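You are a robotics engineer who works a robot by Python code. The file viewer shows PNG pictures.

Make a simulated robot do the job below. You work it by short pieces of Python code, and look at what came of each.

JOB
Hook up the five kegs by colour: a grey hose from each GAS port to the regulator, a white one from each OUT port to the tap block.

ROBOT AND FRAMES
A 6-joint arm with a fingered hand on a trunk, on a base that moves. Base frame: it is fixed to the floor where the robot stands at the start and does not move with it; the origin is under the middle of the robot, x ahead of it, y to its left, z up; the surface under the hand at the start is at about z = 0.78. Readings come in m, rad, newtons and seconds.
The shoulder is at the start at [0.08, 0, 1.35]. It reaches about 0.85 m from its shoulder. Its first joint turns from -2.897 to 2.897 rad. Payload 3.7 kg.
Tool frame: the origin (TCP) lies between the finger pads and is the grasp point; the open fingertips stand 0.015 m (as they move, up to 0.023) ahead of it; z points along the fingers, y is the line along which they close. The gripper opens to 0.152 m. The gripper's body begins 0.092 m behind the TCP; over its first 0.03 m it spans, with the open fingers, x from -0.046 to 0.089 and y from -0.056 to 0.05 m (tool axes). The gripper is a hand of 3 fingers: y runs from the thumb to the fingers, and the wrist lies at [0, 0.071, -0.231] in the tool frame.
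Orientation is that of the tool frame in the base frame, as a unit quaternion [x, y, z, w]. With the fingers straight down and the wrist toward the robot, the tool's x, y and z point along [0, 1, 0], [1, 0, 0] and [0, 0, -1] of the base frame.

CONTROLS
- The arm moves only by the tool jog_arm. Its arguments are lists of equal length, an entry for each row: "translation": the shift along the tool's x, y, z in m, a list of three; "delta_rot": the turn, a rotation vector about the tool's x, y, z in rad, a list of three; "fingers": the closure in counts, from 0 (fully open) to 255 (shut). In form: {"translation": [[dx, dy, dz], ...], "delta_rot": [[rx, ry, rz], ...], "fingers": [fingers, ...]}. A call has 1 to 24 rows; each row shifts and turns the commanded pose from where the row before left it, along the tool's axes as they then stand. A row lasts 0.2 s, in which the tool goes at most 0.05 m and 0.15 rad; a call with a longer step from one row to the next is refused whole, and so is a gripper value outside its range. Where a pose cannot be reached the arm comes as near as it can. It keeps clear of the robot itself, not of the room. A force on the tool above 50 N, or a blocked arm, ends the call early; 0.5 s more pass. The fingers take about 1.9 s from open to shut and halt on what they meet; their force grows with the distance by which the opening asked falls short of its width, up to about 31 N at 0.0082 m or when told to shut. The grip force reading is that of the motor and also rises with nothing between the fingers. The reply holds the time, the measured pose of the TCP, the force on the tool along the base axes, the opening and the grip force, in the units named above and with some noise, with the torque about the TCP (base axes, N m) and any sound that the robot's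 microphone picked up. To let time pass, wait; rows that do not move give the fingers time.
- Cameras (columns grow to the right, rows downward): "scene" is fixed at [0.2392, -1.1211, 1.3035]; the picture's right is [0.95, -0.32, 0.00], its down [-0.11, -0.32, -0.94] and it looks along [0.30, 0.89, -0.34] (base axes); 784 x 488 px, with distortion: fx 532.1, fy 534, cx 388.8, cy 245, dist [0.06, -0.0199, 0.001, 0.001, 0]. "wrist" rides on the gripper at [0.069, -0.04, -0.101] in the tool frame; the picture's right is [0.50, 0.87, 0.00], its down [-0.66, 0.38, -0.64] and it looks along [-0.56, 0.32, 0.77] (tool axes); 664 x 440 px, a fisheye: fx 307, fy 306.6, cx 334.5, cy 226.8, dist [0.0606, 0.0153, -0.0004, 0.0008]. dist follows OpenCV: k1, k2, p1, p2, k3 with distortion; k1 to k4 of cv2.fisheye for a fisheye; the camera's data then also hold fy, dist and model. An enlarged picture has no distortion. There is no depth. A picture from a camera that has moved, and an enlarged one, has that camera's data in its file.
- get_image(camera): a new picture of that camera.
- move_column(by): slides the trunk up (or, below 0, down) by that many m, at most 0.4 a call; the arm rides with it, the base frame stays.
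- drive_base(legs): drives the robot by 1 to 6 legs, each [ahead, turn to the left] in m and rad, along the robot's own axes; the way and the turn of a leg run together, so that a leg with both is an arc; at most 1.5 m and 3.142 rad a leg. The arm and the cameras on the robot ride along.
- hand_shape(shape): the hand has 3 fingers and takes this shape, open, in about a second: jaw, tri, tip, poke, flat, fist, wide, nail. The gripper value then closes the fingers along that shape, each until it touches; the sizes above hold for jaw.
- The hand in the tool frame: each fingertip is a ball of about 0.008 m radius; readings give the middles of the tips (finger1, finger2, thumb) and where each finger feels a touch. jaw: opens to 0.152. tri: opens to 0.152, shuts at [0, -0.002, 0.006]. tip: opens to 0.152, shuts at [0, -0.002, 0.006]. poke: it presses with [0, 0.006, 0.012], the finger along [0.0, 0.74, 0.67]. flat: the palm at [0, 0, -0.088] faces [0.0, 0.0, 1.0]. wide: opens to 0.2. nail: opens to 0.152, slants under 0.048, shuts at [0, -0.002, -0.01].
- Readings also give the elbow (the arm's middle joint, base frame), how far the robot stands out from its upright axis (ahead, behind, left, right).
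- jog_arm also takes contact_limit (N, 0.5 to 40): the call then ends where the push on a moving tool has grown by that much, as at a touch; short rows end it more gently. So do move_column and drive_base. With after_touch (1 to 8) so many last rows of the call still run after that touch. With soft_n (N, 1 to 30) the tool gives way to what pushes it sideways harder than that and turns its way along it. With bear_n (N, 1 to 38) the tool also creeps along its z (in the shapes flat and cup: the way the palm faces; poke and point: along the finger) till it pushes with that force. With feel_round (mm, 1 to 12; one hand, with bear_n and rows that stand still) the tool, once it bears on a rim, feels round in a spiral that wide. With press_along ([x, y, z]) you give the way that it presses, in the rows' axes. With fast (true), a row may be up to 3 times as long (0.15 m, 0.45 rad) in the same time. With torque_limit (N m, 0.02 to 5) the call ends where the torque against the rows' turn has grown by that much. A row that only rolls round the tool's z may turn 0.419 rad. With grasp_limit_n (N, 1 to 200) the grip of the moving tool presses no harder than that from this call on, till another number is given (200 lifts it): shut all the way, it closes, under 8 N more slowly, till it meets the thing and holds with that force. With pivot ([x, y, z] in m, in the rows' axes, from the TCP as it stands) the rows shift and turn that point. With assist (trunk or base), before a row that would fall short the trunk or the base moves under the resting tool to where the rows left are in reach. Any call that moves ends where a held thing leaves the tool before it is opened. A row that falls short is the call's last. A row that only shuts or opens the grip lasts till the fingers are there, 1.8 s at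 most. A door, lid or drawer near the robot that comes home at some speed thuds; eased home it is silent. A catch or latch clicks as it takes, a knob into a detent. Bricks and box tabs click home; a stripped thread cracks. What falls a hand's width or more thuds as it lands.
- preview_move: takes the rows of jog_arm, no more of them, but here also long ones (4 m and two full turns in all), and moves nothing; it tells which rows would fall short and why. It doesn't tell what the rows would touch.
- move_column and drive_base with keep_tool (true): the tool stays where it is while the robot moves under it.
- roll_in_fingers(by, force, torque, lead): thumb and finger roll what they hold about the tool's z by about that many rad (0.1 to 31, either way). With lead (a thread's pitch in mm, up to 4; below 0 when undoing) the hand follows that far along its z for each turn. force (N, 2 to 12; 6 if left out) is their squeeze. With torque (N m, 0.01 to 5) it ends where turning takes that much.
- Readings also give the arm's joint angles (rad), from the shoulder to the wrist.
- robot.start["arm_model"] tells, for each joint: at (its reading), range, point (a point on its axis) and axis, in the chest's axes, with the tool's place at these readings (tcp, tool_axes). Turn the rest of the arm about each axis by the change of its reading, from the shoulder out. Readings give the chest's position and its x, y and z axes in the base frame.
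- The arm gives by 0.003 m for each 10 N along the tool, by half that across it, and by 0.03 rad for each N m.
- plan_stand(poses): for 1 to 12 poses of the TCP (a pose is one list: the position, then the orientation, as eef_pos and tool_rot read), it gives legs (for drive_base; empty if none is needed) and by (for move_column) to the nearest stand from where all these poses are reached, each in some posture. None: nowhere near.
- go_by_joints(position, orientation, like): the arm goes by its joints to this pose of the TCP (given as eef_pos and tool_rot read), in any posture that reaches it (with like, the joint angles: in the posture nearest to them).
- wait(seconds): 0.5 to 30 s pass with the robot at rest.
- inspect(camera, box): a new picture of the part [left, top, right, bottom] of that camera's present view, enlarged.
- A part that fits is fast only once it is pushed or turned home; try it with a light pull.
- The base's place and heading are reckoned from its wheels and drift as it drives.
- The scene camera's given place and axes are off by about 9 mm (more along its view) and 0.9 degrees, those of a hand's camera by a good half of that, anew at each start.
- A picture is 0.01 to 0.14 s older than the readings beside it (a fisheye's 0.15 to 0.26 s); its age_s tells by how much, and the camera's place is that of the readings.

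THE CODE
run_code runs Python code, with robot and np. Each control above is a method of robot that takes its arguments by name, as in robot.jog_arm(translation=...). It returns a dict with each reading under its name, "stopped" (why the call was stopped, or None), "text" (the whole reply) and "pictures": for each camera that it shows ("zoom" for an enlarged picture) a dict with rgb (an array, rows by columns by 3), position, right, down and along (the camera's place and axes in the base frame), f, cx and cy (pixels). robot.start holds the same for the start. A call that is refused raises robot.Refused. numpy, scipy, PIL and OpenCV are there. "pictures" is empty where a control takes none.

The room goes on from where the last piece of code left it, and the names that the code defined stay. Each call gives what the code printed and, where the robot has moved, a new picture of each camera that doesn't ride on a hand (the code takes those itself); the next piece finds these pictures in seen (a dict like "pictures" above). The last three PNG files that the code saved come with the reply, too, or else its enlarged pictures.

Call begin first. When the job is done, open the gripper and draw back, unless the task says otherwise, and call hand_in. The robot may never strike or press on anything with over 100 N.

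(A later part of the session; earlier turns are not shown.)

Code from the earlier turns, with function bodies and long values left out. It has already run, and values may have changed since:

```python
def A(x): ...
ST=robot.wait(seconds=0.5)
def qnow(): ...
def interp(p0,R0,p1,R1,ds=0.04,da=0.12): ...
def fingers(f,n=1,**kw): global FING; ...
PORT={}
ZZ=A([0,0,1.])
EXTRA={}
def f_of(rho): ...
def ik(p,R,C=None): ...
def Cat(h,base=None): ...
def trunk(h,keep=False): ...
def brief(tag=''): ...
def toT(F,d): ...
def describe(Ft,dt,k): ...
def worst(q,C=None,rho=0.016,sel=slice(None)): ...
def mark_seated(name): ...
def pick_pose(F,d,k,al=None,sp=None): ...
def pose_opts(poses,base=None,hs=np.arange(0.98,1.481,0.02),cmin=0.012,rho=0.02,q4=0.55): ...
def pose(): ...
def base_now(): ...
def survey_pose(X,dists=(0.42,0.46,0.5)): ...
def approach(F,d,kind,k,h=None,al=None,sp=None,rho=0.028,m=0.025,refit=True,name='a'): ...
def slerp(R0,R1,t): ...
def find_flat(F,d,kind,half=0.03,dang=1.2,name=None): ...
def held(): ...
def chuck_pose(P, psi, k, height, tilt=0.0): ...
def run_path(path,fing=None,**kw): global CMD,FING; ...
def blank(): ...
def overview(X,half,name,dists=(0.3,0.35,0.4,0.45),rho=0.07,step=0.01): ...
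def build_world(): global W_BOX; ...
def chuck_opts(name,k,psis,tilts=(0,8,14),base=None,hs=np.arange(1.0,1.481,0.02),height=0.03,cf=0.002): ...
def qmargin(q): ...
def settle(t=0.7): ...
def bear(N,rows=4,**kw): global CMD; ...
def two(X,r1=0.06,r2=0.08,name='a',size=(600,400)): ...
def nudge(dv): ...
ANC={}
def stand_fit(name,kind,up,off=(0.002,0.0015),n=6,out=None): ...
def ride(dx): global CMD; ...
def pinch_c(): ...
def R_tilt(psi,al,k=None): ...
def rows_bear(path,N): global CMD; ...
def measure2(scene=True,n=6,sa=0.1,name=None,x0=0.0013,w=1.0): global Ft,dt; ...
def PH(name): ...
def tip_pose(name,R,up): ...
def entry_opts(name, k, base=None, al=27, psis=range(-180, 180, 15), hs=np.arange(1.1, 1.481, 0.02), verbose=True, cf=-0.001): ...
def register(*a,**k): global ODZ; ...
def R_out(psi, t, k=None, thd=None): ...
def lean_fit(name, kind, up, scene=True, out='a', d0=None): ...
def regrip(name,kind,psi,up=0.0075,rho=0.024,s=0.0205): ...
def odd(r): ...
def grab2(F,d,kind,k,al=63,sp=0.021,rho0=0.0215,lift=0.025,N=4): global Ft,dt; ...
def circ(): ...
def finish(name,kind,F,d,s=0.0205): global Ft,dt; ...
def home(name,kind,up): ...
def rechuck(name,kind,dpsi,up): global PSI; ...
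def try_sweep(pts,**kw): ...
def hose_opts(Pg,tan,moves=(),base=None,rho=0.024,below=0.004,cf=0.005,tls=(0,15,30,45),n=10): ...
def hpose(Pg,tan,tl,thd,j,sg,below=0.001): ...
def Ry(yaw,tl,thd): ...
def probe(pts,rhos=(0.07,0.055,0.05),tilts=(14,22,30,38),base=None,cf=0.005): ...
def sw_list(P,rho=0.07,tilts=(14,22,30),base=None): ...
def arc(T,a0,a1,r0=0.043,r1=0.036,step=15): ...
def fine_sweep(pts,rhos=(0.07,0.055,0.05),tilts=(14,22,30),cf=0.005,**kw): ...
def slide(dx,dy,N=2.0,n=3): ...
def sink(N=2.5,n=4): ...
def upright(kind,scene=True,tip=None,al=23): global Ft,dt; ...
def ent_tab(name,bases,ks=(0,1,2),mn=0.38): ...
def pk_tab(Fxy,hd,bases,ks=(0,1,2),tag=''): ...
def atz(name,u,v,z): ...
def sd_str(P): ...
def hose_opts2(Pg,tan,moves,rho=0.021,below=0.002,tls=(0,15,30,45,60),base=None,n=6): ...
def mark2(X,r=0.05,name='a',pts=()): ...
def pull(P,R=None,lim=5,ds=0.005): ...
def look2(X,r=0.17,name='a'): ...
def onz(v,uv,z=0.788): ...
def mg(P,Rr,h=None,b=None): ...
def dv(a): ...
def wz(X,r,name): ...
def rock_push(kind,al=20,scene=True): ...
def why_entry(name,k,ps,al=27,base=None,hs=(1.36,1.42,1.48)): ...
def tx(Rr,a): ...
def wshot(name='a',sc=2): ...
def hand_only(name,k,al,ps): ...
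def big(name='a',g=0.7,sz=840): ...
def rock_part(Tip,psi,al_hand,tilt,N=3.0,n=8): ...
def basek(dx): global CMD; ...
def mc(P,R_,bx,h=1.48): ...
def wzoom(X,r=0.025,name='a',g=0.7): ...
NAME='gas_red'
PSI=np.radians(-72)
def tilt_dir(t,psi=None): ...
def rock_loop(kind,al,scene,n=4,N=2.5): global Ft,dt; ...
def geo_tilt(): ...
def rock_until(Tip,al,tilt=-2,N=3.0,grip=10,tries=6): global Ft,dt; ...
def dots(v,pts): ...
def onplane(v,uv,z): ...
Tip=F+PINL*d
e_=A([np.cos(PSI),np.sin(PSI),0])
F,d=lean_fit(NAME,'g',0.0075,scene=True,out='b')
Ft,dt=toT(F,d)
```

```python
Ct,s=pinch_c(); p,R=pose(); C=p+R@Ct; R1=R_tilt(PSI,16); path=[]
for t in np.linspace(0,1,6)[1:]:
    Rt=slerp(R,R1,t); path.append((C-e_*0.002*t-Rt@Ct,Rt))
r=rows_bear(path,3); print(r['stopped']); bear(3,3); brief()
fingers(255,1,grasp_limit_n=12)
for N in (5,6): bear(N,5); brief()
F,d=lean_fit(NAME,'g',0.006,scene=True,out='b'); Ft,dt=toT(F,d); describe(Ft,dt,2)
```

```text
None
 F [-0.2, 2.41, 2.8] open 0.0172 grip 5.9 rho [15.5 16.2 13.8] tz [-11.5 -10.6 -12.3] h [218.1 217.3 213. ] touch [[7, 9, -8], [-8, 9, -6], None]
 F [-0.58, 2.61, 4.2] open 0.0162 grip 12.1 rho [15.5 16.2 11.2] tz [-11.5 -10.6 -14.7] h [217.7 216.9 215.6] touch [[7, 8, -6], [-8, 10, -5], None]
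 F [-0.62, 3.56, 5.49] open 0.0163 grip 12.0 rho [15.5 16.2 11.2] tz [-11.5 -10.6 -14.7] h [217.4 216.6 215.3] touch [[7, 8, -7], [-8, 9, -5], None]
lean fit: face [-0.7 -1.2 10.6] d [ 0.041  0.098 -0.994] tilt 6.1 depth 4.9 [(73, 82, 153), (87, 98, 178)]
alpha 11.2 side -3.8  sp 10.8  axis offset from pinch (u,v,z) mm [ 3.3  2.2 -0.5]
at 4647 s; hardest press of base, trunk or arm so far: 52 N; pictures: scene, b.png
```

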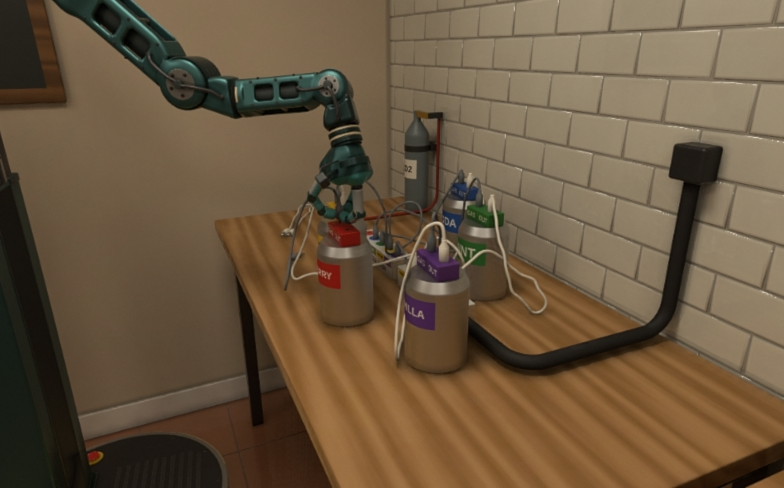

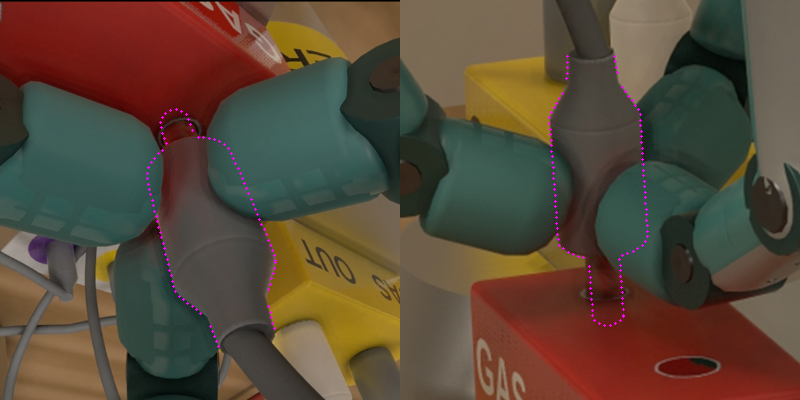

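```python
def unload(N=4.0,n=5,tol=0.9,gain=0.0007):
    for i in range(n):
        f=A(ST['mean force'])[:2]
        if np.linalg.norm(f)<tol: break
        st=np.r_[f*gain,0]; st*=min(1,0.002/np.linalg.norm(st)); p,R=pose(); rows_bear([(p+st*t,R) for t in (0.5,1,1)],N); bear(N,4); print('unload',ST['mean force'],(pose()[0]*1000).round(1))
bear(4,3); unload(4.0)
bear(6,5); brief()
F,d=lean_fit(NAME,'g',0.007,scene=True,out='b'); Ft,dt=toT(F,d); describe(Ft,dt,2)
```

```text
unload [-1.12, 1.38, 3.77] [ 470.7 -139.6  984.4]
unload [0.29, 1.51, 3.02] [ 470.  -138.   982.7]
unload [-0.67, 1.24, 3.41] [ 469.2 -137.   982. ]
unload [-0.21, 1.03, 3.6] [ 470.6 -136.9  981.2]
unload [0.1, 0.51, 3.98] [ 470.  -136.4  981.6]
 F [-0.16, 0.89, 5.18] open 0.0164 grip 11.6 rho [15.  16.3 11.2] tz [-12.3 -11.5 -14.7] h [214.3 213.8 211.5] touch [[8, 7, -8], [-8, 8, -8], None]
lean fit: face [-1.4  1.7  6.8] d [ 0.048 -0.138 -0.989] tilt 8.4 depth 8.6 [(57, 74, 174), (90, 101, 190)]
alpha 24.5 side -0.1  sp 12.4  axis offset from pinch (u,v,z) mm [ 1.5  1.4 -0.7]
at 4662 s; hardest press of base, trunk or arm so far: 52 N; pictures: scene, b.png
```

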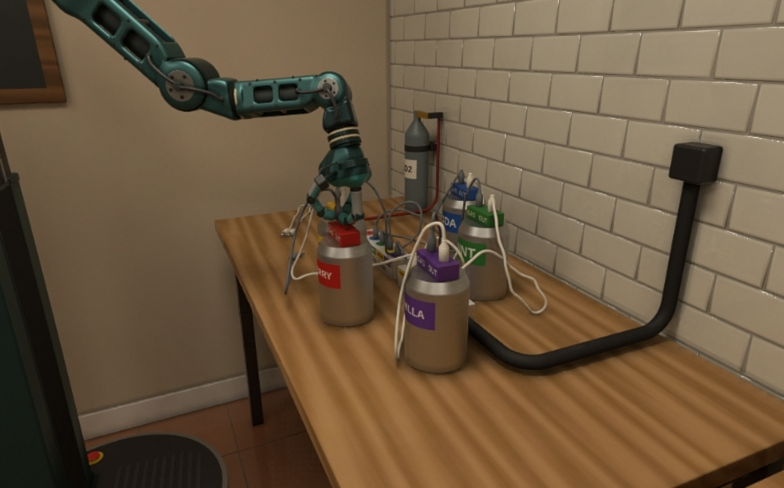

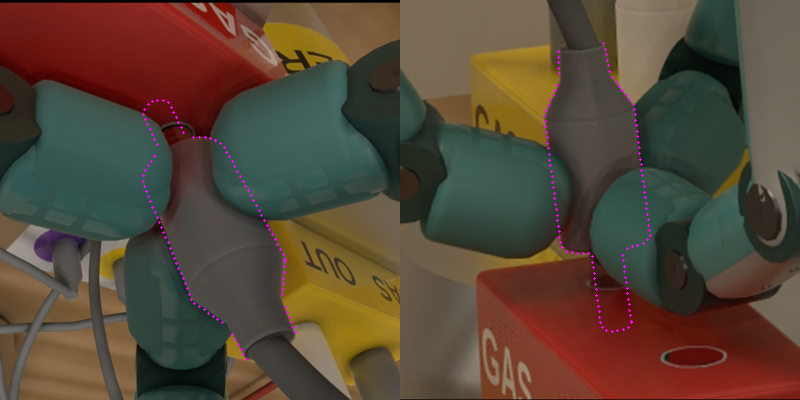

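```python
for psi in (-80,-72,-60):
    c=chuck_pose(PH(NAME),np.radians(psi),2,0.007+0.0205); q=ik(*c); print(psi,q.round(2),round(qmargin(q),2),worst(q,None,0.024))
regrip(NAME,'g',PSI,0.007); F,d=stand_fit(NAME,'g',0.007,ANC[NAME,'w'][:2],out='b'); print((F-PH(NAME))*1000,d)
```

```text
-80 [ 0.29  0.56  1.2  -0.62 -1.43 -2.06] 0.52 (14, 5, 0.0192)
-72 [ 0.3   0.53  1.26 -0.56 -1.37 -2.2 ] 0.58 (14, 5, 0.0192)
-60 [ 0.32  0.49  1.32 -0.45 -1.28 -2.42] 0.52 (14, 5, 0.0192)
open F [-0.17, 0.39, 0.18] open 0.0316 grip 0.0 rho [24.6 24.6 24.7] tz [-10.2 -10.2  -9.7] h [214.7 214.8 204.1] touch []
chuck pose (14, 5, 0.0192) 0.58
upright F [0.0, 0.19, -0.4] open 0.0318 grip 0.0 rho [24.6 24.6 24.7] tz [-10.2 -10.2  -9.7] h [222.3 222.5 221.8] touch []
  fit 110 tip [ 470.9 -135.2  967. ] [ 0.063  -0.0611 -0.9961] [(110, 123, 137)] []
  fit 59 tip [ 468.7 -133.3  967. ] [-0.056   0.0408 -0.9976] [(59, 71, 139)] []
standing [-2.   1.8  7. ] [ 0.063 -0.061 -0.996]
[-0.339   3.3259  7.1919] [ 0.063  -0.0611 -0.9961]
at 4670 s; hardest press of base, trunk or arm so far: 52 N; pictures: scene, a.png, b.png
```

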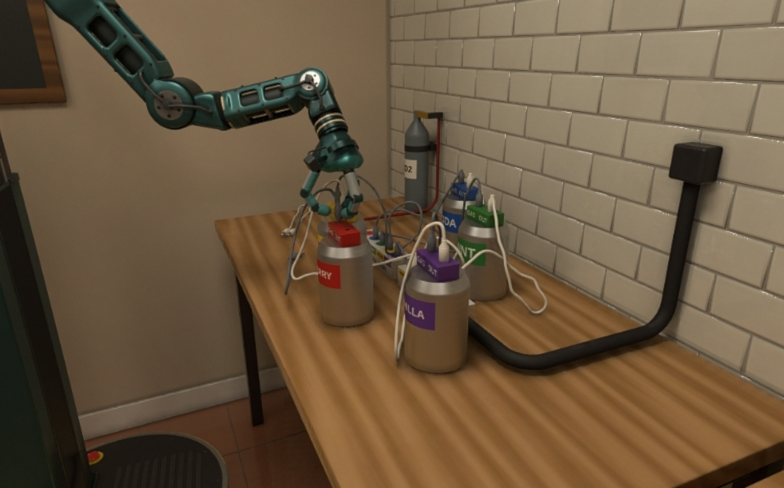

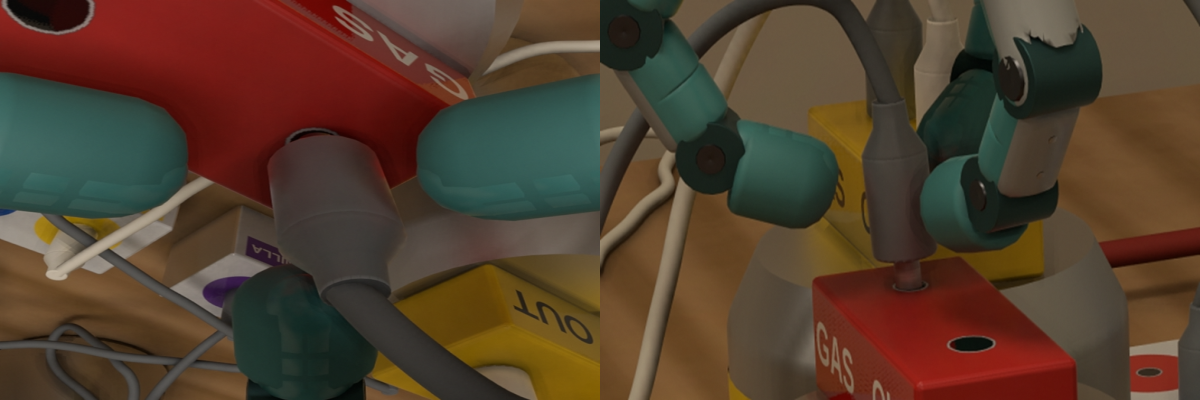

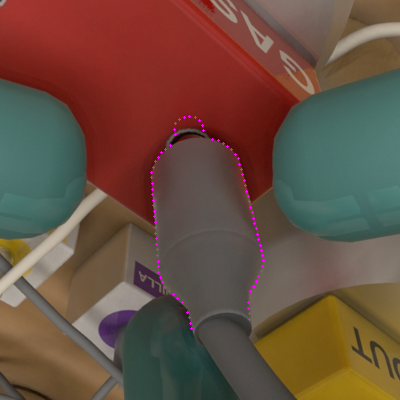

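```python
sn=finish(NAME,'g',F,d); print(sn)
if sn:
    nudge([0,0,0.0015]); fingers(f_of(0.026),2,grasp_limit_n=5); settle(0.5); brief('open'); mark_seated(NAME)
two(PORT[NAME]+[0,0,0.02],0.05,0.05)
```

```text
chuck F [-0.21, 0.22, -0.06] open 0.011 grip 6.5 rho [14.6 15.4 12.5] tz [-10.1  -9.7 -10.5] h [223.1 222.8 223.5] touch [[9, 4, -10], [-8, 5, -10], [-1, -6, -10]]
chuck F [-0.49, -0.17, 0.17] open 0.0104 grip 14.0 rho [13.6 14.4 12.5] tz [-10.  -10.1 -10.9] h [222.8 223.  223.7] touch [[8, 5, -8], [-7, 5, -9], [0, -5, -7]]
centre off [-0.4  1. ] [-0.49 -0.17]
6N tip xy [-0.4  1.1] depth 10.5 tilt 0.3 F [-1.0, 0.44, 4.52] grip 30.7 0.0099 []
12N tip xy [-0.3  0.8] depth 12.3 tilt 0.4 F [-1.87, 1.01, 9.73] grip 31.1 0.01 []
21N tip xy [0.3 0.1] depth 16.9 tilt 0.6 F [-2.03, 0.17, 16.75] grip 30.5 0.0108 ['heard: snap']
    {'heard': 'snap'} None
pressed F [-2.03, 0.17, 16.75] open 0.0108 grip 30.5 rho [14.8 13.3 12.3] tz [-10.5 -10.7 -11. ] h [214.7 215.2 215.4] touch [[8, 4, -5], [-7, 4, -5], [2, -8, -6]]
eased tip xy [0.  0.2] depth 16.4 tilt 0.0 F [-0.76, -1.47, 7.1] grip 31.2 0.0099 []
SNAP
True
open F [0.15, 0.1, -0.18] open 0.0351 grip 0.0 rho [25.2 25.2 26.7] tz [-10.2  -9.  -10.1] h [214.6 213.6 214.5] touch []
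at 4684 s; hardest press of base, trunk or arm so far: 52 N; pictures: scene, a.png
```

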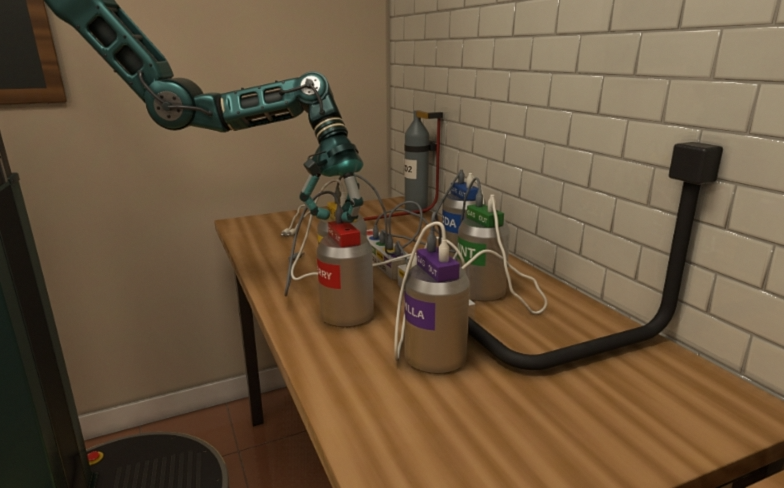

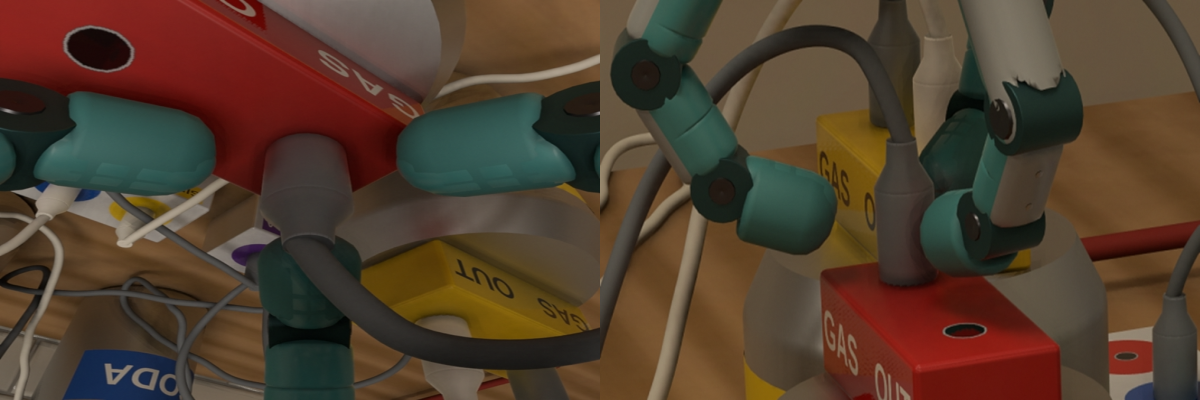

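```python
fingers(f_of(0.03),1); p,R=pose(); r=run_path(interp(p,R,p+[0,-0.006,0.11],R,0.005),contact_limit=3); brief('up'); print(r['stopped'])
look2(A([0.44,0.0,0.93]),0.22,'b')
EXTRA['g3a']=(A([0.472,-0.136,1.01]),A([0.435,-0.10,1.04]),0.004); EXTRA['g3b']=(A([0.435,-0.10,1.04]),A([0.35,-0.02,0.82]),0.004); build_world()
p,R=pose(); pull(p+[0,0.0,0.06],R,lim=3,ds=0.01)
b=overview((0.42,0.12),0.2,'a',dists=(0.42,0.46,0.5),step=0.02); wshot('c',1.6)
```

```text
up F [-0.9, 0.0, 0.6] open 0.0462 grip 0.3 rho [30.3 29.5 30.8] tz [ -9.8 -10.  -10.3] h [323.6 324.2 324. ] touch []
None
pulled F [0.08, 0.07, -0.1] open 0.0462 grip 0.0 rho [30.3 29.5 30.8] tz [ -9.8 -10.  -10.3] h [382.8 383.3 383.3] touch []
[ 0.4673 -0.1382  1.1531]
at 4698 s; hardest press of base, trunk or arm so far: 52 N; pictures: scene, b.png, a.png, c.png
```

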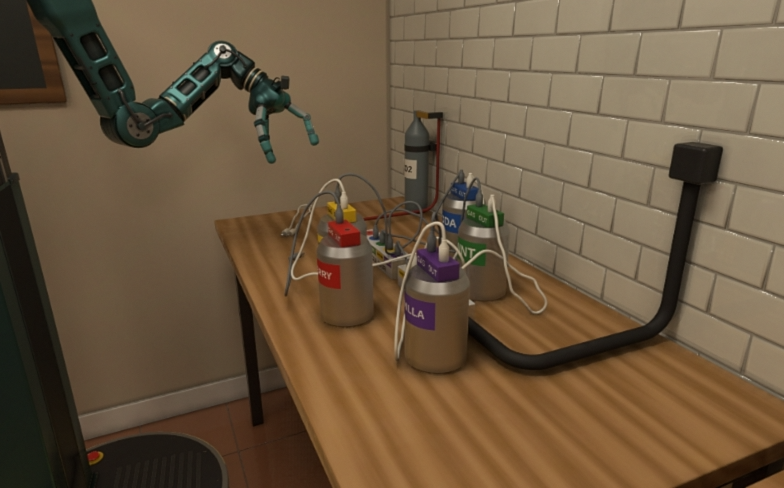

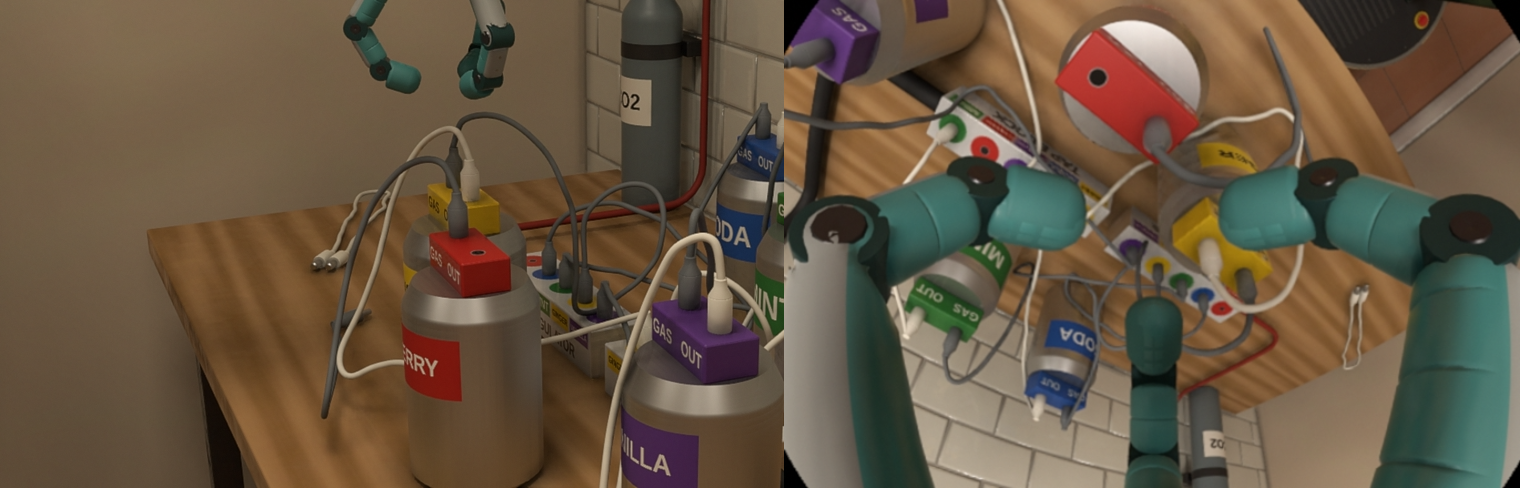

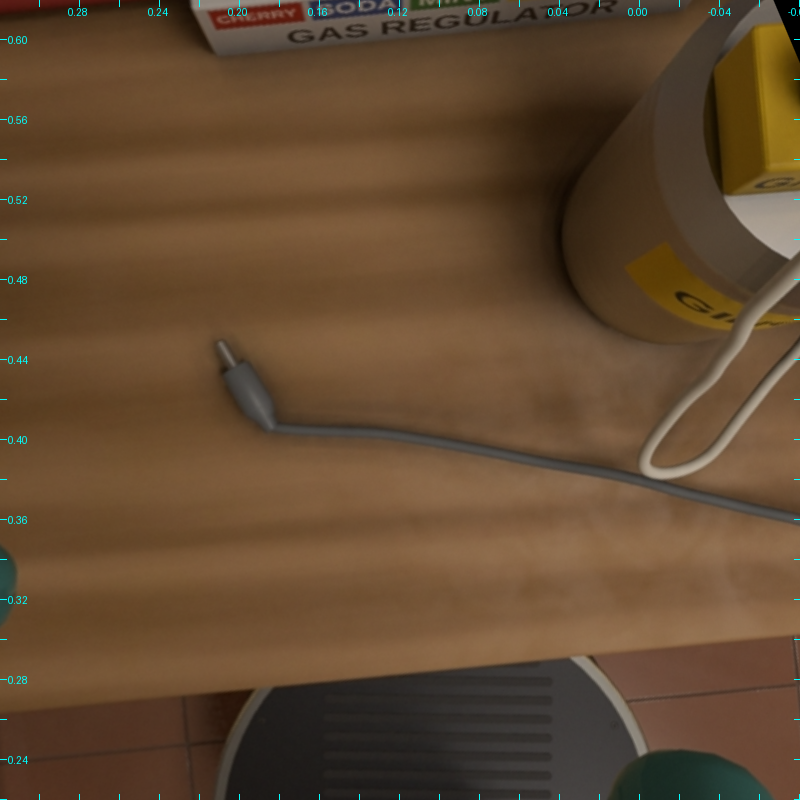

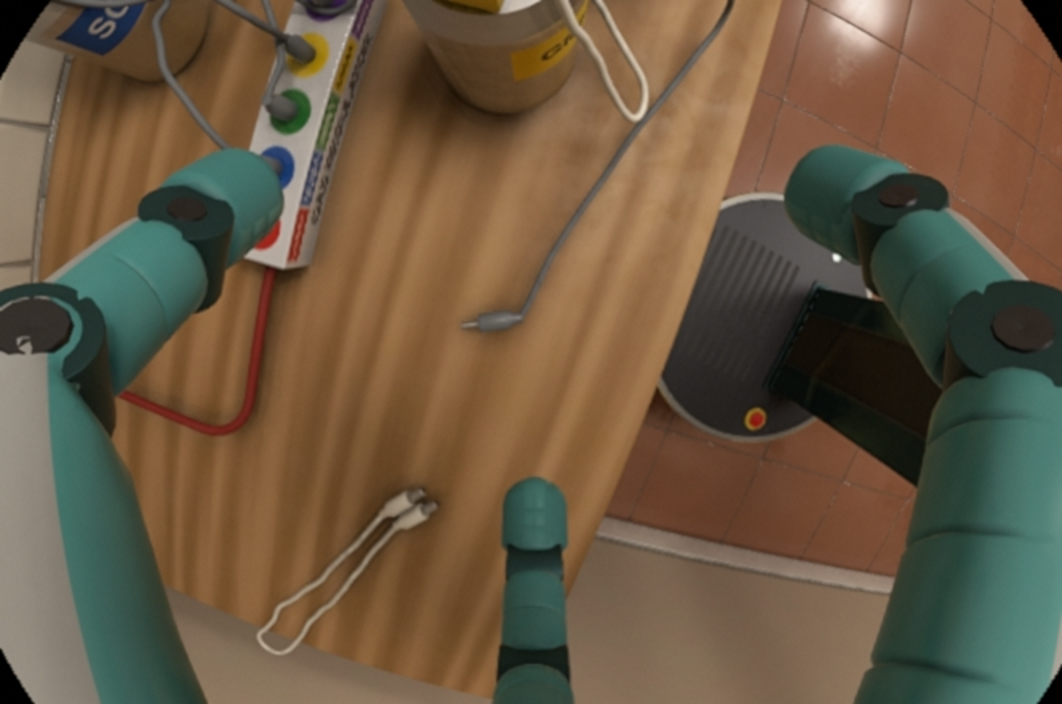

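```python
T=A([0.405,0.183,0.788])
for hd in (30,45,60,75,90):
    Fh=T+0.0365*dv(hd); s=[]
    for k in (2,0):
        g=pick_pose(Fh,dv(hd),k,63,0.021)
        for bx in (-0.16,-0.076,0.0,0.06):
            b=(bx,0.075,-0.01); o=pose_opts([g,(g[0]+[0,0,0.05],g[1])],b,np.arange(1.08,1.481,0.02))
            if o and max(o)[0]>0.25: s.append('k%d x%.2f h%.2f m%.2f c%.3f q6 %.1f'%(k,bx,max(o)[1],max(o)[2],max(o)[3],ik(*g,Cat(max(o)[1],b))[5]))
    print(hd,' | '.join(s))
for b in ((0.04,0.073,0),(0.1,0.073,0),(0.16,0.073,0),(0.1,0.2,0)):
    for k in (0,2):
        o=entry_opts('reg_red',k,b,al=25,psis=range(-180,180,10),verbose=False,hs=np.arange(1.2,1.481,0.04)); print('reg_red',b,k,[(x[1],x[0],x[5][5]) for x in o if x[0]>0.3])
        print('    chuck',[(x[1],x[0]) for x in chuck_opts('reg_red',k,range(-180,180,10),tilts=(0,),base=b) if x[0]>0.3])
blank()
```

```text
30 k2 x-0.16 h1.36 m0.32 c0.073 q6 2.0 | k2 x-0.08 h1.46 m0.22 c0.073 q6 1.1 | k0 x-0.16 h1.36 m0.15 c0.066 q6 0.4 | k0 x-0.08 h1.44 m0.27 c0.066 q6 0.3 | k0 x0.00 h1.48 m0.32 c0.066 q6 0.3 | k0 x0.06 h1.48 m0.07 c0.066 q6 0.3
45 k2 x-0.16 h1.38 m0.42 c0.073 q6 1.6 | k2 x-0.08 h1.18 m0.31 c0.073 q6 2.5 | k0 x-0.16 h1.34 m0.04 c0.053 q6 0.1 | k0 x-0.08 h1.42 m0.13 c0.053 q6 0.1 | k0 x0.00 h1.48 m0.26 c0.053 q6 0.1 | k0 x0.06 h1.48 m0.15 c0.053 q6 0.1
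60 k2 x-0.16 h1.36 m0.36 c0.054 q6 1.5 | k2 x-0.08 h1.42 m0.36 c0.054 q6 1.3 | k2 x0.00 h1.48 m0.15 c0.054 q6 1.1 | k0 x-0.08 h1.42 m0.06 c0.047 q6 -0.1 | k0 x0.00 h1.48 m0.17 c0.047 q6 -0.2 | k0 x0.06 h1.48 m0.13 c0.047 q6 -0.1
75 k2 x-0.16 h1.32 m0.37 c0.022 q6 1.5 | k2 x-0.08 h1.40 m0.40 c0.022 q6 1.3 | k2 x0.00 h1.46 m0.25 c0.022 q6 1.1 | k0 x0.00 h1.46 m0.04 c0.050 q6 -0.3 | k0 x0.06 h1.48 m0.06 c0.050 q6 -0.3
90 
reg_red (0.04, 0.073, 0) 0 [(-160, 0.546, -1.42), (-150, 0.492, -1.68), (-140, 0.456, -2.05), (-130, 0.447, -2.61)]
    chuck [(-170, 0.54), (-160, 0.55), (-150, 0.54), (-140, 0.54), (-130, 0.55), (-120, 0.36), (-50, 0.54), (-40, 0.55), (-30, 0.49), (-20, 0.4)]
reg_red (0.04, 0.073, 0) 2 [(-60, 0.394, -1.91), (-50, 0.446, -2.07), (-40, 0.4, -2.24), (-30, 0.392, -2.43), (-20, 0.458, -2.59), (-10, 0.42, -2.74), (70, 0.566, 2.17), (80, 0.558, 2.01), (90, 0.505, 1.84), (100, 0.449, 1.68), (110, 0.483, 1.47), (120, 0.471, 1.3)]
    chuck [(-50, 0.54), (-40, 0.55), (-30, 0.54), (-20, 0.54), (-10, 0.55), (0, 0.36), (70, 0.54), (80, 0.55), (90, 0.49), (100, 0.4)]
reg_red (0.1, 0.073, 0) 0 [(-160, 0.546, -1.27), (-150, 0.492, -1.49), (-140, 0.456, -2.06), (-130, 0.447, -2.59)]
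    chuck [(-170, 0.54), (-160, 0.55), (-150, 0.54), (-140, 0.54), (-130, 0.55), (-120, 0.42), (-50, 0.54), (-40, 0.55), (-30, 0.55), (-20, 0.49), (-10, 0.36)]
reg_red (0.1, 0.073, 0) 2 [(-160, 0.322, -0.1), (-150, 0.318, -0.28), (-140, 0.322, -0.46), (-130, 0.335, -0.63), (-120, 0.349, -0.81), (-110, 0.369, -0.98), (-60, 0.466, -1.86), (-50, 0.468, -2.03), (-40, 0.446, -2.19), (-30, 0.452, -2.36), (-20, 0.486, -2.53), (-10, 0.454, -2.71), (70, 0.6, 2.18), (80, 0.6, 2.01), (90, 0.6, 1.85), (100, 0.553, 1.68), (110, 0.545, 1.47), (120, 0.562, 1.3)]
    chuck [(-50, 0.54), (-40, 0.55), (-30, 0.54), (-20, 0.54), (-10, 0.55), (0, 0.42), (70, 0.54), (80, 0.55), (90, 0.55), (100, 0.49), (110, 0.36)]
reg_red (0.16, 0.073, 0) 0 [(-160, 0.5, -2.04), (-150, 0.407, -2.2), (-140, 0.351, -2.39), (-130, 0.342, -2.59)]
    chuck [(-170, 0.54), (-160, 0.55), (-150, 0.54), (-140, 0.54), (-130, 0.55), (-120, 0.46), (-50, 0.54), (-40, 0.55), (-30, 0.55), (-20, 0.54), (-10, 0.44), (0, 0.34)]
reg_red (0.16, 0.073, 0) 2 [(-160, 0.367, -0.06), (-150, 0.36, -0.24), (-140, 0.361, -0.42), (-130, 0.371, -0.59), (-120, 0.382, -0.77), (-110, 0.398, -0.94), (-60, 0.466, -1.78), (-50, 0.468, -1.94), (-40, 0.446, -2.11), (-30, 0.452, -2.29), (-20, 0.486, -2.46), (-10, 0.508, -2.64), (70, 0.6, 2.18), (80, 0.6, 2.0), (90, 0.6, 1.84), (100, 0.6, 1.67), (110, 0.6, 1.5), (120, 0.6, 1.34)]
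    chuck [(-50, 0.54), (-40, 0.55), (-30, 0.54), (-20, 0.54), (-10, 0.55), (0, 0.46), (70, 0.54), (80, 0.55), (90, 0.55), (100, 0.54), (110, 0.44), (120, 0.34)]
reg_red (0.1, 0.2, 0) 0 [(-160, 0.546, -2.29), (-150, 0.492, -2.52), (-140, 0.306, -2.75), (-120, 0.447, 2.4), (-110, 0.469, 2.17)]
    chuck [(-170, 0.54), (-160, 0.55), (-150, 0.54), (-140, 0.51), (-110, 0.32), (-50, 0.54), (-40, 0.52), (-30, 0.42), (-20, 0.34)]
reg_red (0.1, 0.2, 0) 2 [(-160, 0.396, -0.37), (-150, 0.375, -0.54), (-140, 0.348, -0.71), (-130, 0.363, -0.92), (-120, 0.386, -1.09), (-110, 0.412, -1.26), (-60, 0.466, -2.14), (-50, 0.467, -2.3), (-40, 0.446, -2.47), (-30, 0.429, -2.64), (-20, 0.31, -2.8), (70, 0.6, 1.88), (80, 0.6, 1.71), (90, 0.6, 1.55), (100, 0.58, 1.38), (110, 0.529, 1.22), (120, 0.48, 1.05)]
    chuck [(-50, 0.54), (-40, 0.55), (-30, 0.54), (-20, 0.51), (10, 0.32), (70, 0.54), (80, 0.52), (90, 0.42), (100, 0.34)]
at 4698 s; hardest press of base, trunk or arm so far: 52 N; pictures: a.png
```

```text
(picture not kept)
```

```python
ride(-0.075)
fingers(f_of(0.06)); survey_pose([0.56,0.02,0.87]); register(half=0.024); register(); print(base_now())
b=overview((0.42,0.19),0.08,'b',dists=(0.22,0.26,0.3),step=0.01)
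F,d=find_flat(A([0.436,0.202,0.788]),dv(30),'g',0.012,0.3)
g=pick_pose(F,d,2,63,0.021)
for h in (1.16,1.2,1.24,1.28,1.32,1.36,1.4): 
    q=ik(*g,Cat(h)); q2=ik(g[0]+[0,0,0.05],g[1],Cat(h))
    if q is not None and q2 is not None: print(h,q.round(2),qmargin(q).round(2),q2.round(2),qmargin(q2).round(2))
```

```text
ride clearance 0.15042236454290578
None {} [-0.1493  0.0751 -0.0074]
register 1 ['reg_red'] shift mm [1.5 0.2 0. ] rot -0.0 resid max 0.0
register 1 ['reg_red'] shift mm [-0.1  0.1 -0. ] rot 0.0 resid max 0.0
[-0.1478  0.0753 -0.0074]
found 0.8 [0.4383 0.2031 0.788 ] [0.8477 0.5305 0.    ] [(190, 198, 200)]
1.16 [-0.11  0.26  1.91  0.47 -1.1   2.72] 0.22 [-0.11  0.34  2.01  0.44 -1.26  2.81] 0.13
1.2 [-0.11  0.22  1.82  0.51 -0.97  2.64] 0.3 [-0.11  0.28  1.94  0.46 -1.13  2.74] 0.2
1.24 [-0.11  0.19  1.7   0.57 -0.85  2.55] 0.39 [-0.11  0.23  1.84  0.5  -1.    2.67] 0.28
1.28 [-0.11  0.17  1.57  0.66 -0.73  2.43] 0.42 [-0.11  0.19  1.73  0.55 -0.88  2.58] 0.37
1.32 [-0.11  0.18  1.41  0.79 -0.61  2.27] 0.43 [-0.11  0.18  1.6   0.63 -0.76  2.46] 0.43
1.36 [-0.11  0.21  1.22  0.99 -0.51  2.02] 0.36 [-0.11  0.18  1.45  0.75 -0.64  2.31] 0.43
1.4 [-0.11  0.26  0.97  1.34 -0.43  1.64] 0.28 [-0.11  0.2   1.27  0.93 -0.53  2.09] 0.38
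at 4710 s; hardest press of base, trunk or arm so far: 52 N; pictures: scene, b.png
```

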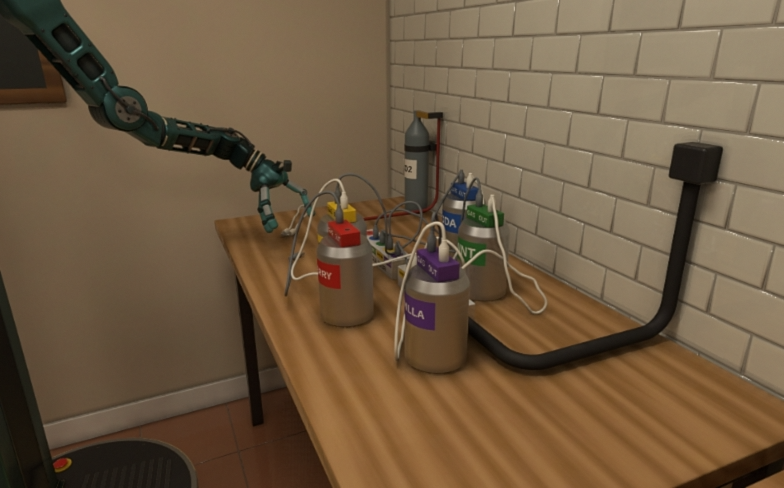

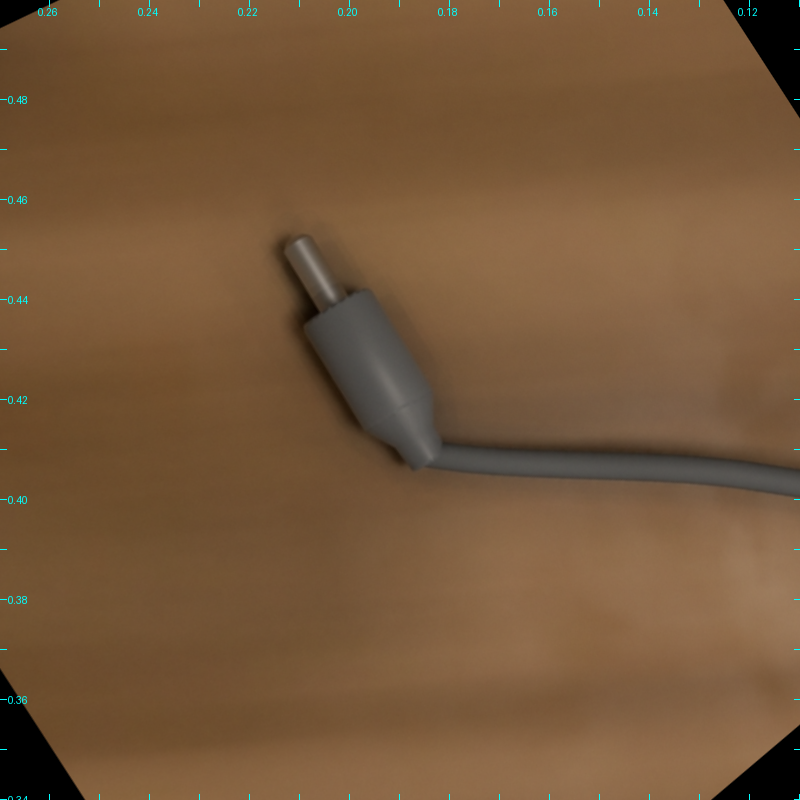

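```python
F,d=approach(F,d,'g',2,h=1.28,al=63,sp=0.021,name='a',m=0.02); print(F,d,qnow().round(2)); look2(F,0.12,'b')
```

```text
trunk 1.28 [(0.6, 1.28, 0.37, 0.073)]
plug [0.4363 0.2013 0.788 ] [0.8495 0.5275 0.    ] [(131, 140, 198)] moved [-0.002  -0.0017  0.    ]
[0.4363 0.2013 0.788 ] [0.8495 0.5275 0.    ] [-0.11  0.19  1.74  0.56 -0.88  2.57]
at 4727 s; hardest press of base, trunk or arm so far: 52 N; pictures: scene, a.png, b.png
```

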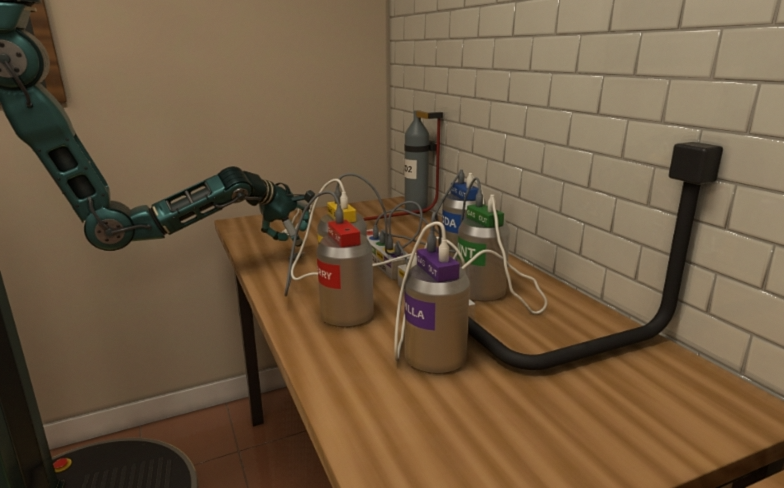

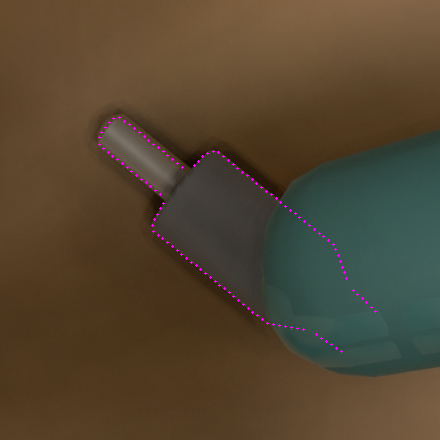

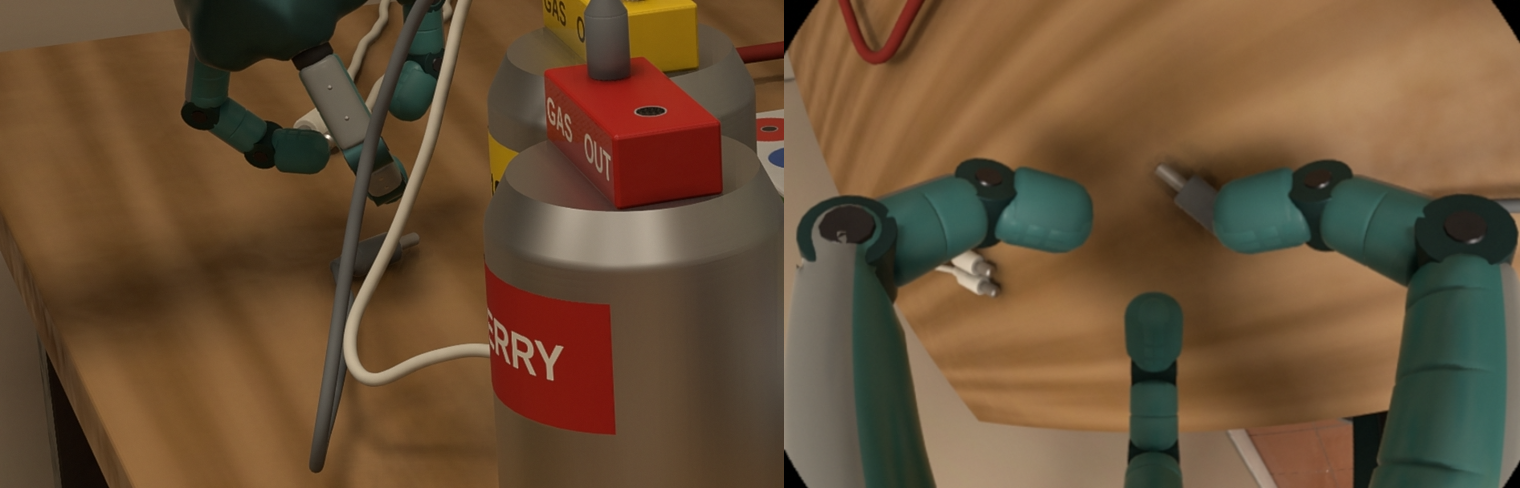

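```python
ok=grab2(F,d,'g',2); print(ok)
if ok: VS=measure2(scene=False,sa=0.05,name='a')
look2(F,0.12,'b')
```

```text
STOP: stopped in row 19: the force on the tool changed by as much as was asked; the commanded po
down F [0.02, -0.25, 0.65] open 0.0267 grip 0.1 rho [22.2 21.2 21.7] tz [-10.2 -10.   -9.6] h [ 8.3  8.2 22.9] touch [None, [-19, 17, -2], None]
   off along 0.4 lat -0.3 z -2.3
near F [0.42, 0.09, 2.85] open 0.0206 grip 0.2 rho [17.7 17.7 17.9] tz [-10.4 -10.3 -10.7] h [ 9.4  9.4 21.8] touch [None, [-8, 10, -9], [0, -14, -5]]
shut F [0.95, 0.7, 3.1] open 0.0197 grip 5.3 rho [15.7 16.1 18.2] tz [-10.8 -11.1 -10.7] h [10.2 10.3 21.8] touch [[7, 9, -10], [-7, 9, -11], [0, -13, -5]]
lift F [-0.03, 0.2, -0.47] open 0.0167 grip 10.7 rho [15.7 16.1 14.8] tz [-10.8 -11.1 -10.3] h [34.3 34.4 43.9] touch [[7, 8, -8], [-7, 8, -9], [0, -10, -3]]
True
  fit 99 tip [ -0.5 -19.    8.3] [ 0.0021 -0.8219  0.5696] [(99, 105, 191)] []
  fit 99 tip [ -0.5 -19.    8.2] [ 0.0022 -0.8222  0.5692] [(99, 104, 191)] []
alpha 55.3 side 0.1  sp 17.3  axis offset from pinch (u,v,z) mm [-0.4 -0.4  0.5]
at 4743 s; hardest press of base, trunk or arm so far: 52 N; pictures: scene, a.png, b.png
```

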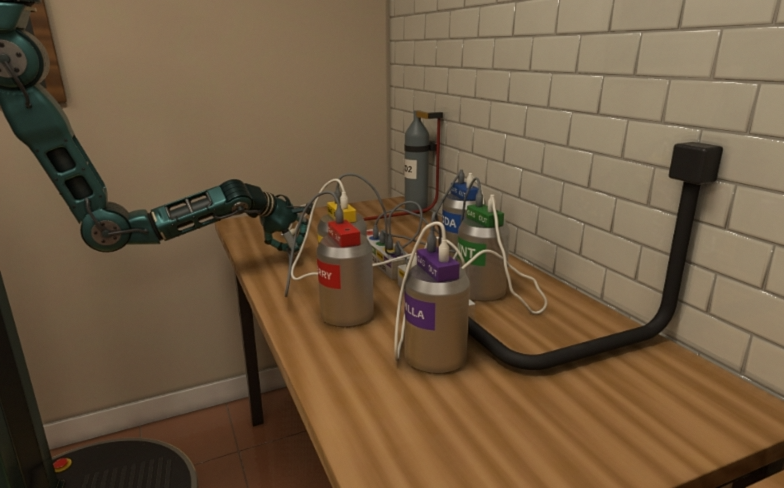

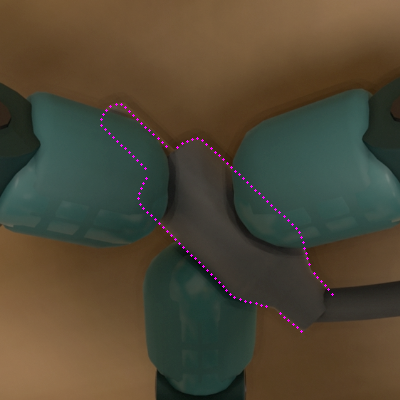

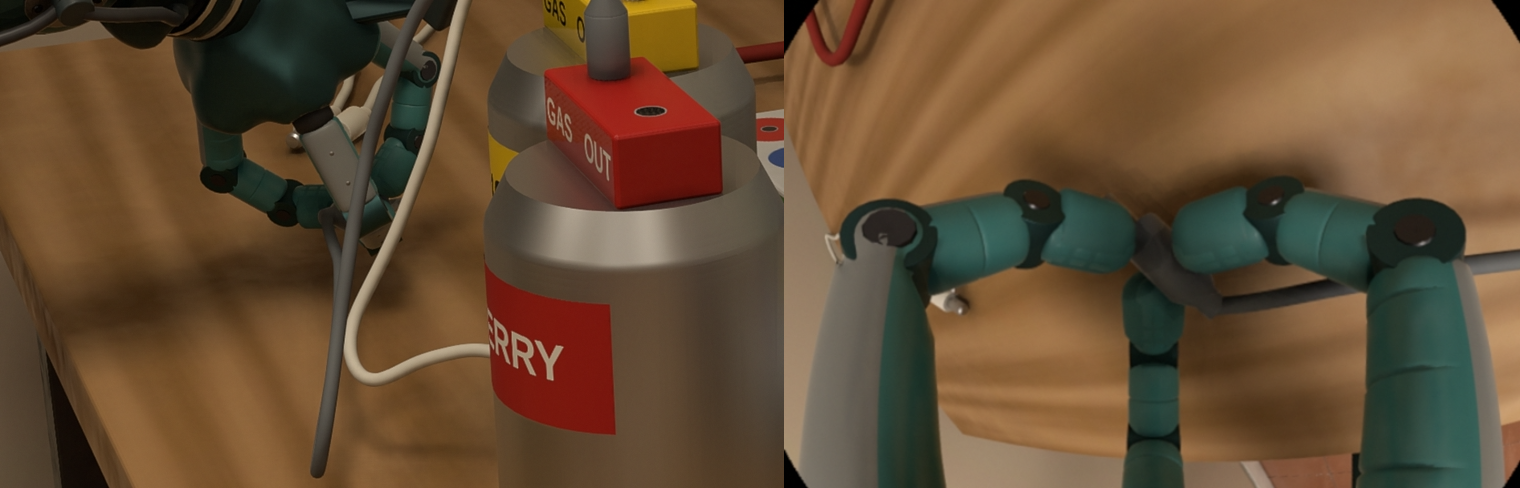

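```python
NAME='reg_red'; PSI=np.radians(84); Rv=R_tilt(PSI,25); ANC.setdefault((NAME,'w'),np.zeros(3)); print(ANC[NAME,'w'])
EXTRA.pop('g3b'); build_world()
trunk(1.48); brief()
bx=base_now()[0]
for P,R_ in (((0.46,0.2,1.12),R_out(45,20,2,20)),((0.52,0.19,1.12),R_out(65,10,2,10))): print([mc(P,R_,b) for b in (bx,-0.05,0.02)])
for up in (0.2,0.12,0.06,0): print(up,[mc(*tip_pose(NAME,Rv,up),b) for b in (-0.05,0.02,0.07,0.11)])
pull((0.46,0.2,1.12),R_out(45,20,2,20),lim=3,ds=0.006); look2(A([0.46,0.03,0.98]),0.22,'a')
```

```text
[0. 0. 0.]
 F [-0.2, 0.3, -0.4] open 0.016 grip 11.2 rho [15.7 15.1 14.8] tz [-10.8 -11.4 -10.3] h [232.7 233.  242.3] touch [[7, 8, -7], [-7, 8, -10], [-2, -10, -4]]
[(0.42, 0.213, 0.164), (0.33, 0.213, 0.164), (0.11, 0.213, 0.164)]
[(0.5, 0.2, 0.152), (0.29, 0.2, 0.152), (0.19, 0.2, 0.152)]
0.2 [None, (0.33, 0.198, 0.146), (0.15, 0.193, 0.146), (0.05, 0.17, 0.146)]
0.12 [None, None, (0.43, 0.168, 0.09), (0.32, 0.165, 0.09)]
0.06 [None, None, (0.17, 0.114, 0.036), (0.56, 0.114, 0.036)]
0 [None, None, None, (0.0, 0.067, 0.005)]
pulled F [0.11, 0.14, -0.77] open 0.0161 grip 10.8 rho [15.7 14.8 14.8] tz [-10.8  -9.7 -10.3] h [350.2 345.4 354.8] touch [[7, 8, -6], [-7, 8, -10], [-1, -10, -4]]
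[0.4602 0.1988 1.1205]
at 4751 s; hardest press of base, trunk or arm so far: 52 N; pictures: scene, a.png
```

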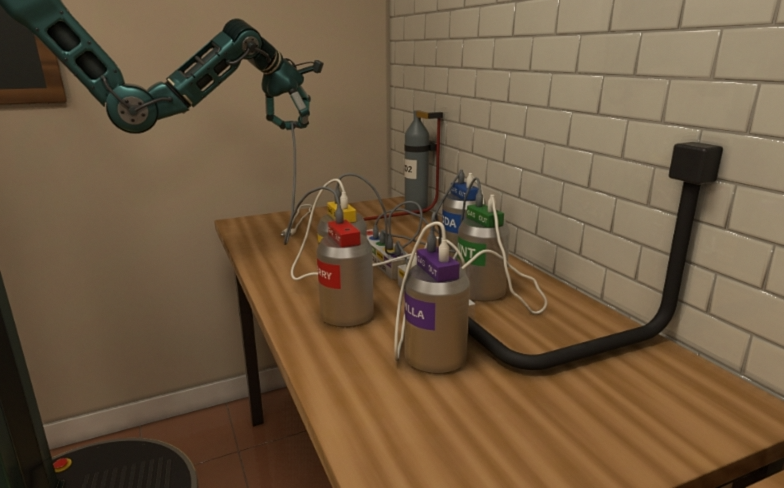

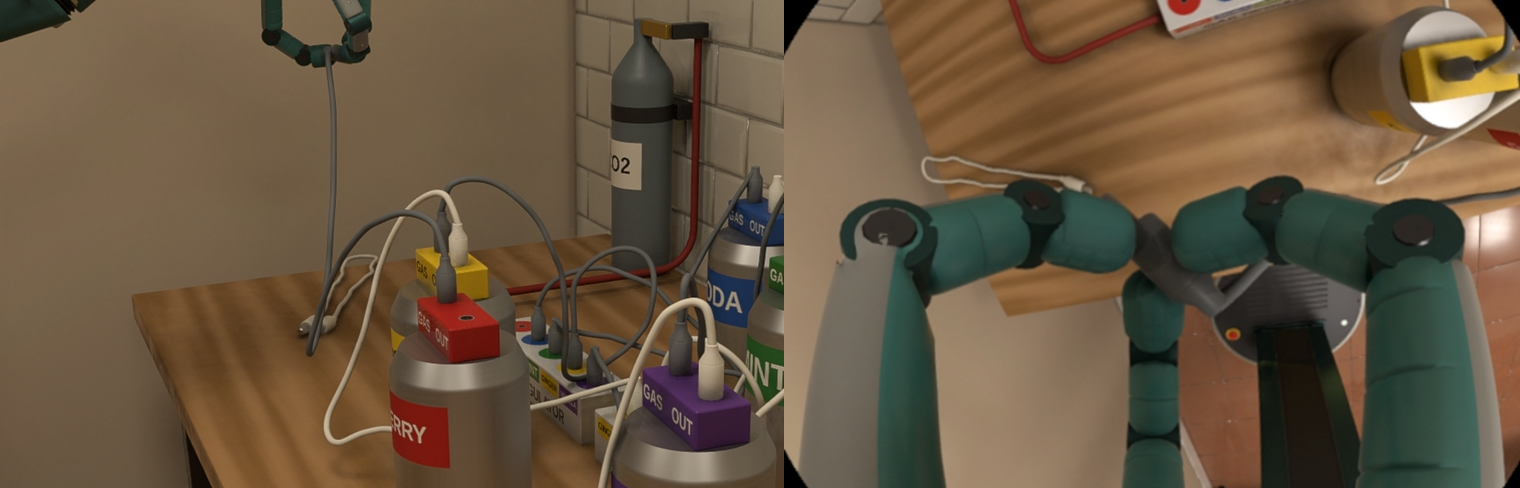

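```python
pull((0.52,0.19,1.14),R_out(65,12,2,10),lim=3,ds=0.006)
basek(0.15)
pull((0.62,0.19,1.12),R_out(78,5,2,-60),lim=3,ds=0.006); look2(A([0.5,0.03,0.98]),0.22,'a')
basek(0.06)
pull(*tip_pose(NAME,R_tilt(PSI,15),0.17),lim=3,ds=0.005); look2(A([0.5,0.03,0.98]),0.22,'b')
for h in (1.48,1.44,1.40,1.36): print(h,[mc(*tip_pose(NAME,Rv,up),base_now()[0],h) for up in (0.12,0.06,0,-0.01)])
```

```text
pulled F [0.17, -0.04, -0.7] open 0.0162 grip 10.9 rho [15.7 14.8 14.8] tz [-10.8  -9.7 -10.3] h [374.6 369.1 374.6] touch [[7, 8, -8], [-6, 8, -10], [1, -10, -3]]
[0.5203 0.1892 1.1427]
basek margin 0.17 clear 0.213
None {} [-0.0007  0.073  -0.0064]
 F [-0.11, 0.24, -0.56] open 0.0162 grip 11.1 rho [15.7 15.2 14.8] tz [-10.8 -10.7 -10.3] h [373.2 368.6 373.2] touch [[7, 8, -8], [-7, 8, -9], [0, -10, -4]]
pulled F [0.08, -0.19, -0.22] open 0.0161 grip 11.7 rho [15.7 15.2 14.8] tz [-10.8 -10.7 -10.3] h [351.8 350.  349. ] touch [[8, 9, -7], [-7, 7, -9], [0, -10, -4]]
[0.6201 0.1895 1.1197]
basek margin 0.08 clear 0.171
None {} [ 0.0625  0.0693 -0.0124]
 F [-0.2, -0.23, -0.2] open 0.0162 grip 10.9 rho [15.7 15.2 14.8] tz [-10.8 -10.7 -10.3] h [352.  350.3 349.2] touch [[7, 8, -8], [-8, 7, -10], [0, -10, -3]]
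pulled F [-0.09, 0.37, -0.44] open 0.0162 grip 10.9 rho [15.2 15.2 14.8] tz [-10.9 -10.7 -10.3] h [245.4 245.3 239.1] touch [[7, 8, -8], [-7, 7, -10], [0, -10, -5]]
[0.6243 0.1733 1.0129]
1.48 [(0.47, 0.168, 0.09), (-0.11, 0.114, 0.036), None, None]
1.44 [(0.32, 0.166, 0.09), (0.39, 0.114, 0.036), None, None]
1.4 [(0.18, 0.148, 0.09), (0.39, 0.114, 0.036), (0.24, 0.067, 0.005), (0.13, 0.06, -0.005)]
1.36 [(0.06, 0.132, 0.09), (0.25, 0.114, 0.036), (0.47, 0.067, 0.005), (0.45, 0.06, -0.005)]
at 4774 s; hardest press of base, trunk or arm so far: 52 N; pictures: scene, a.png, b.png
```

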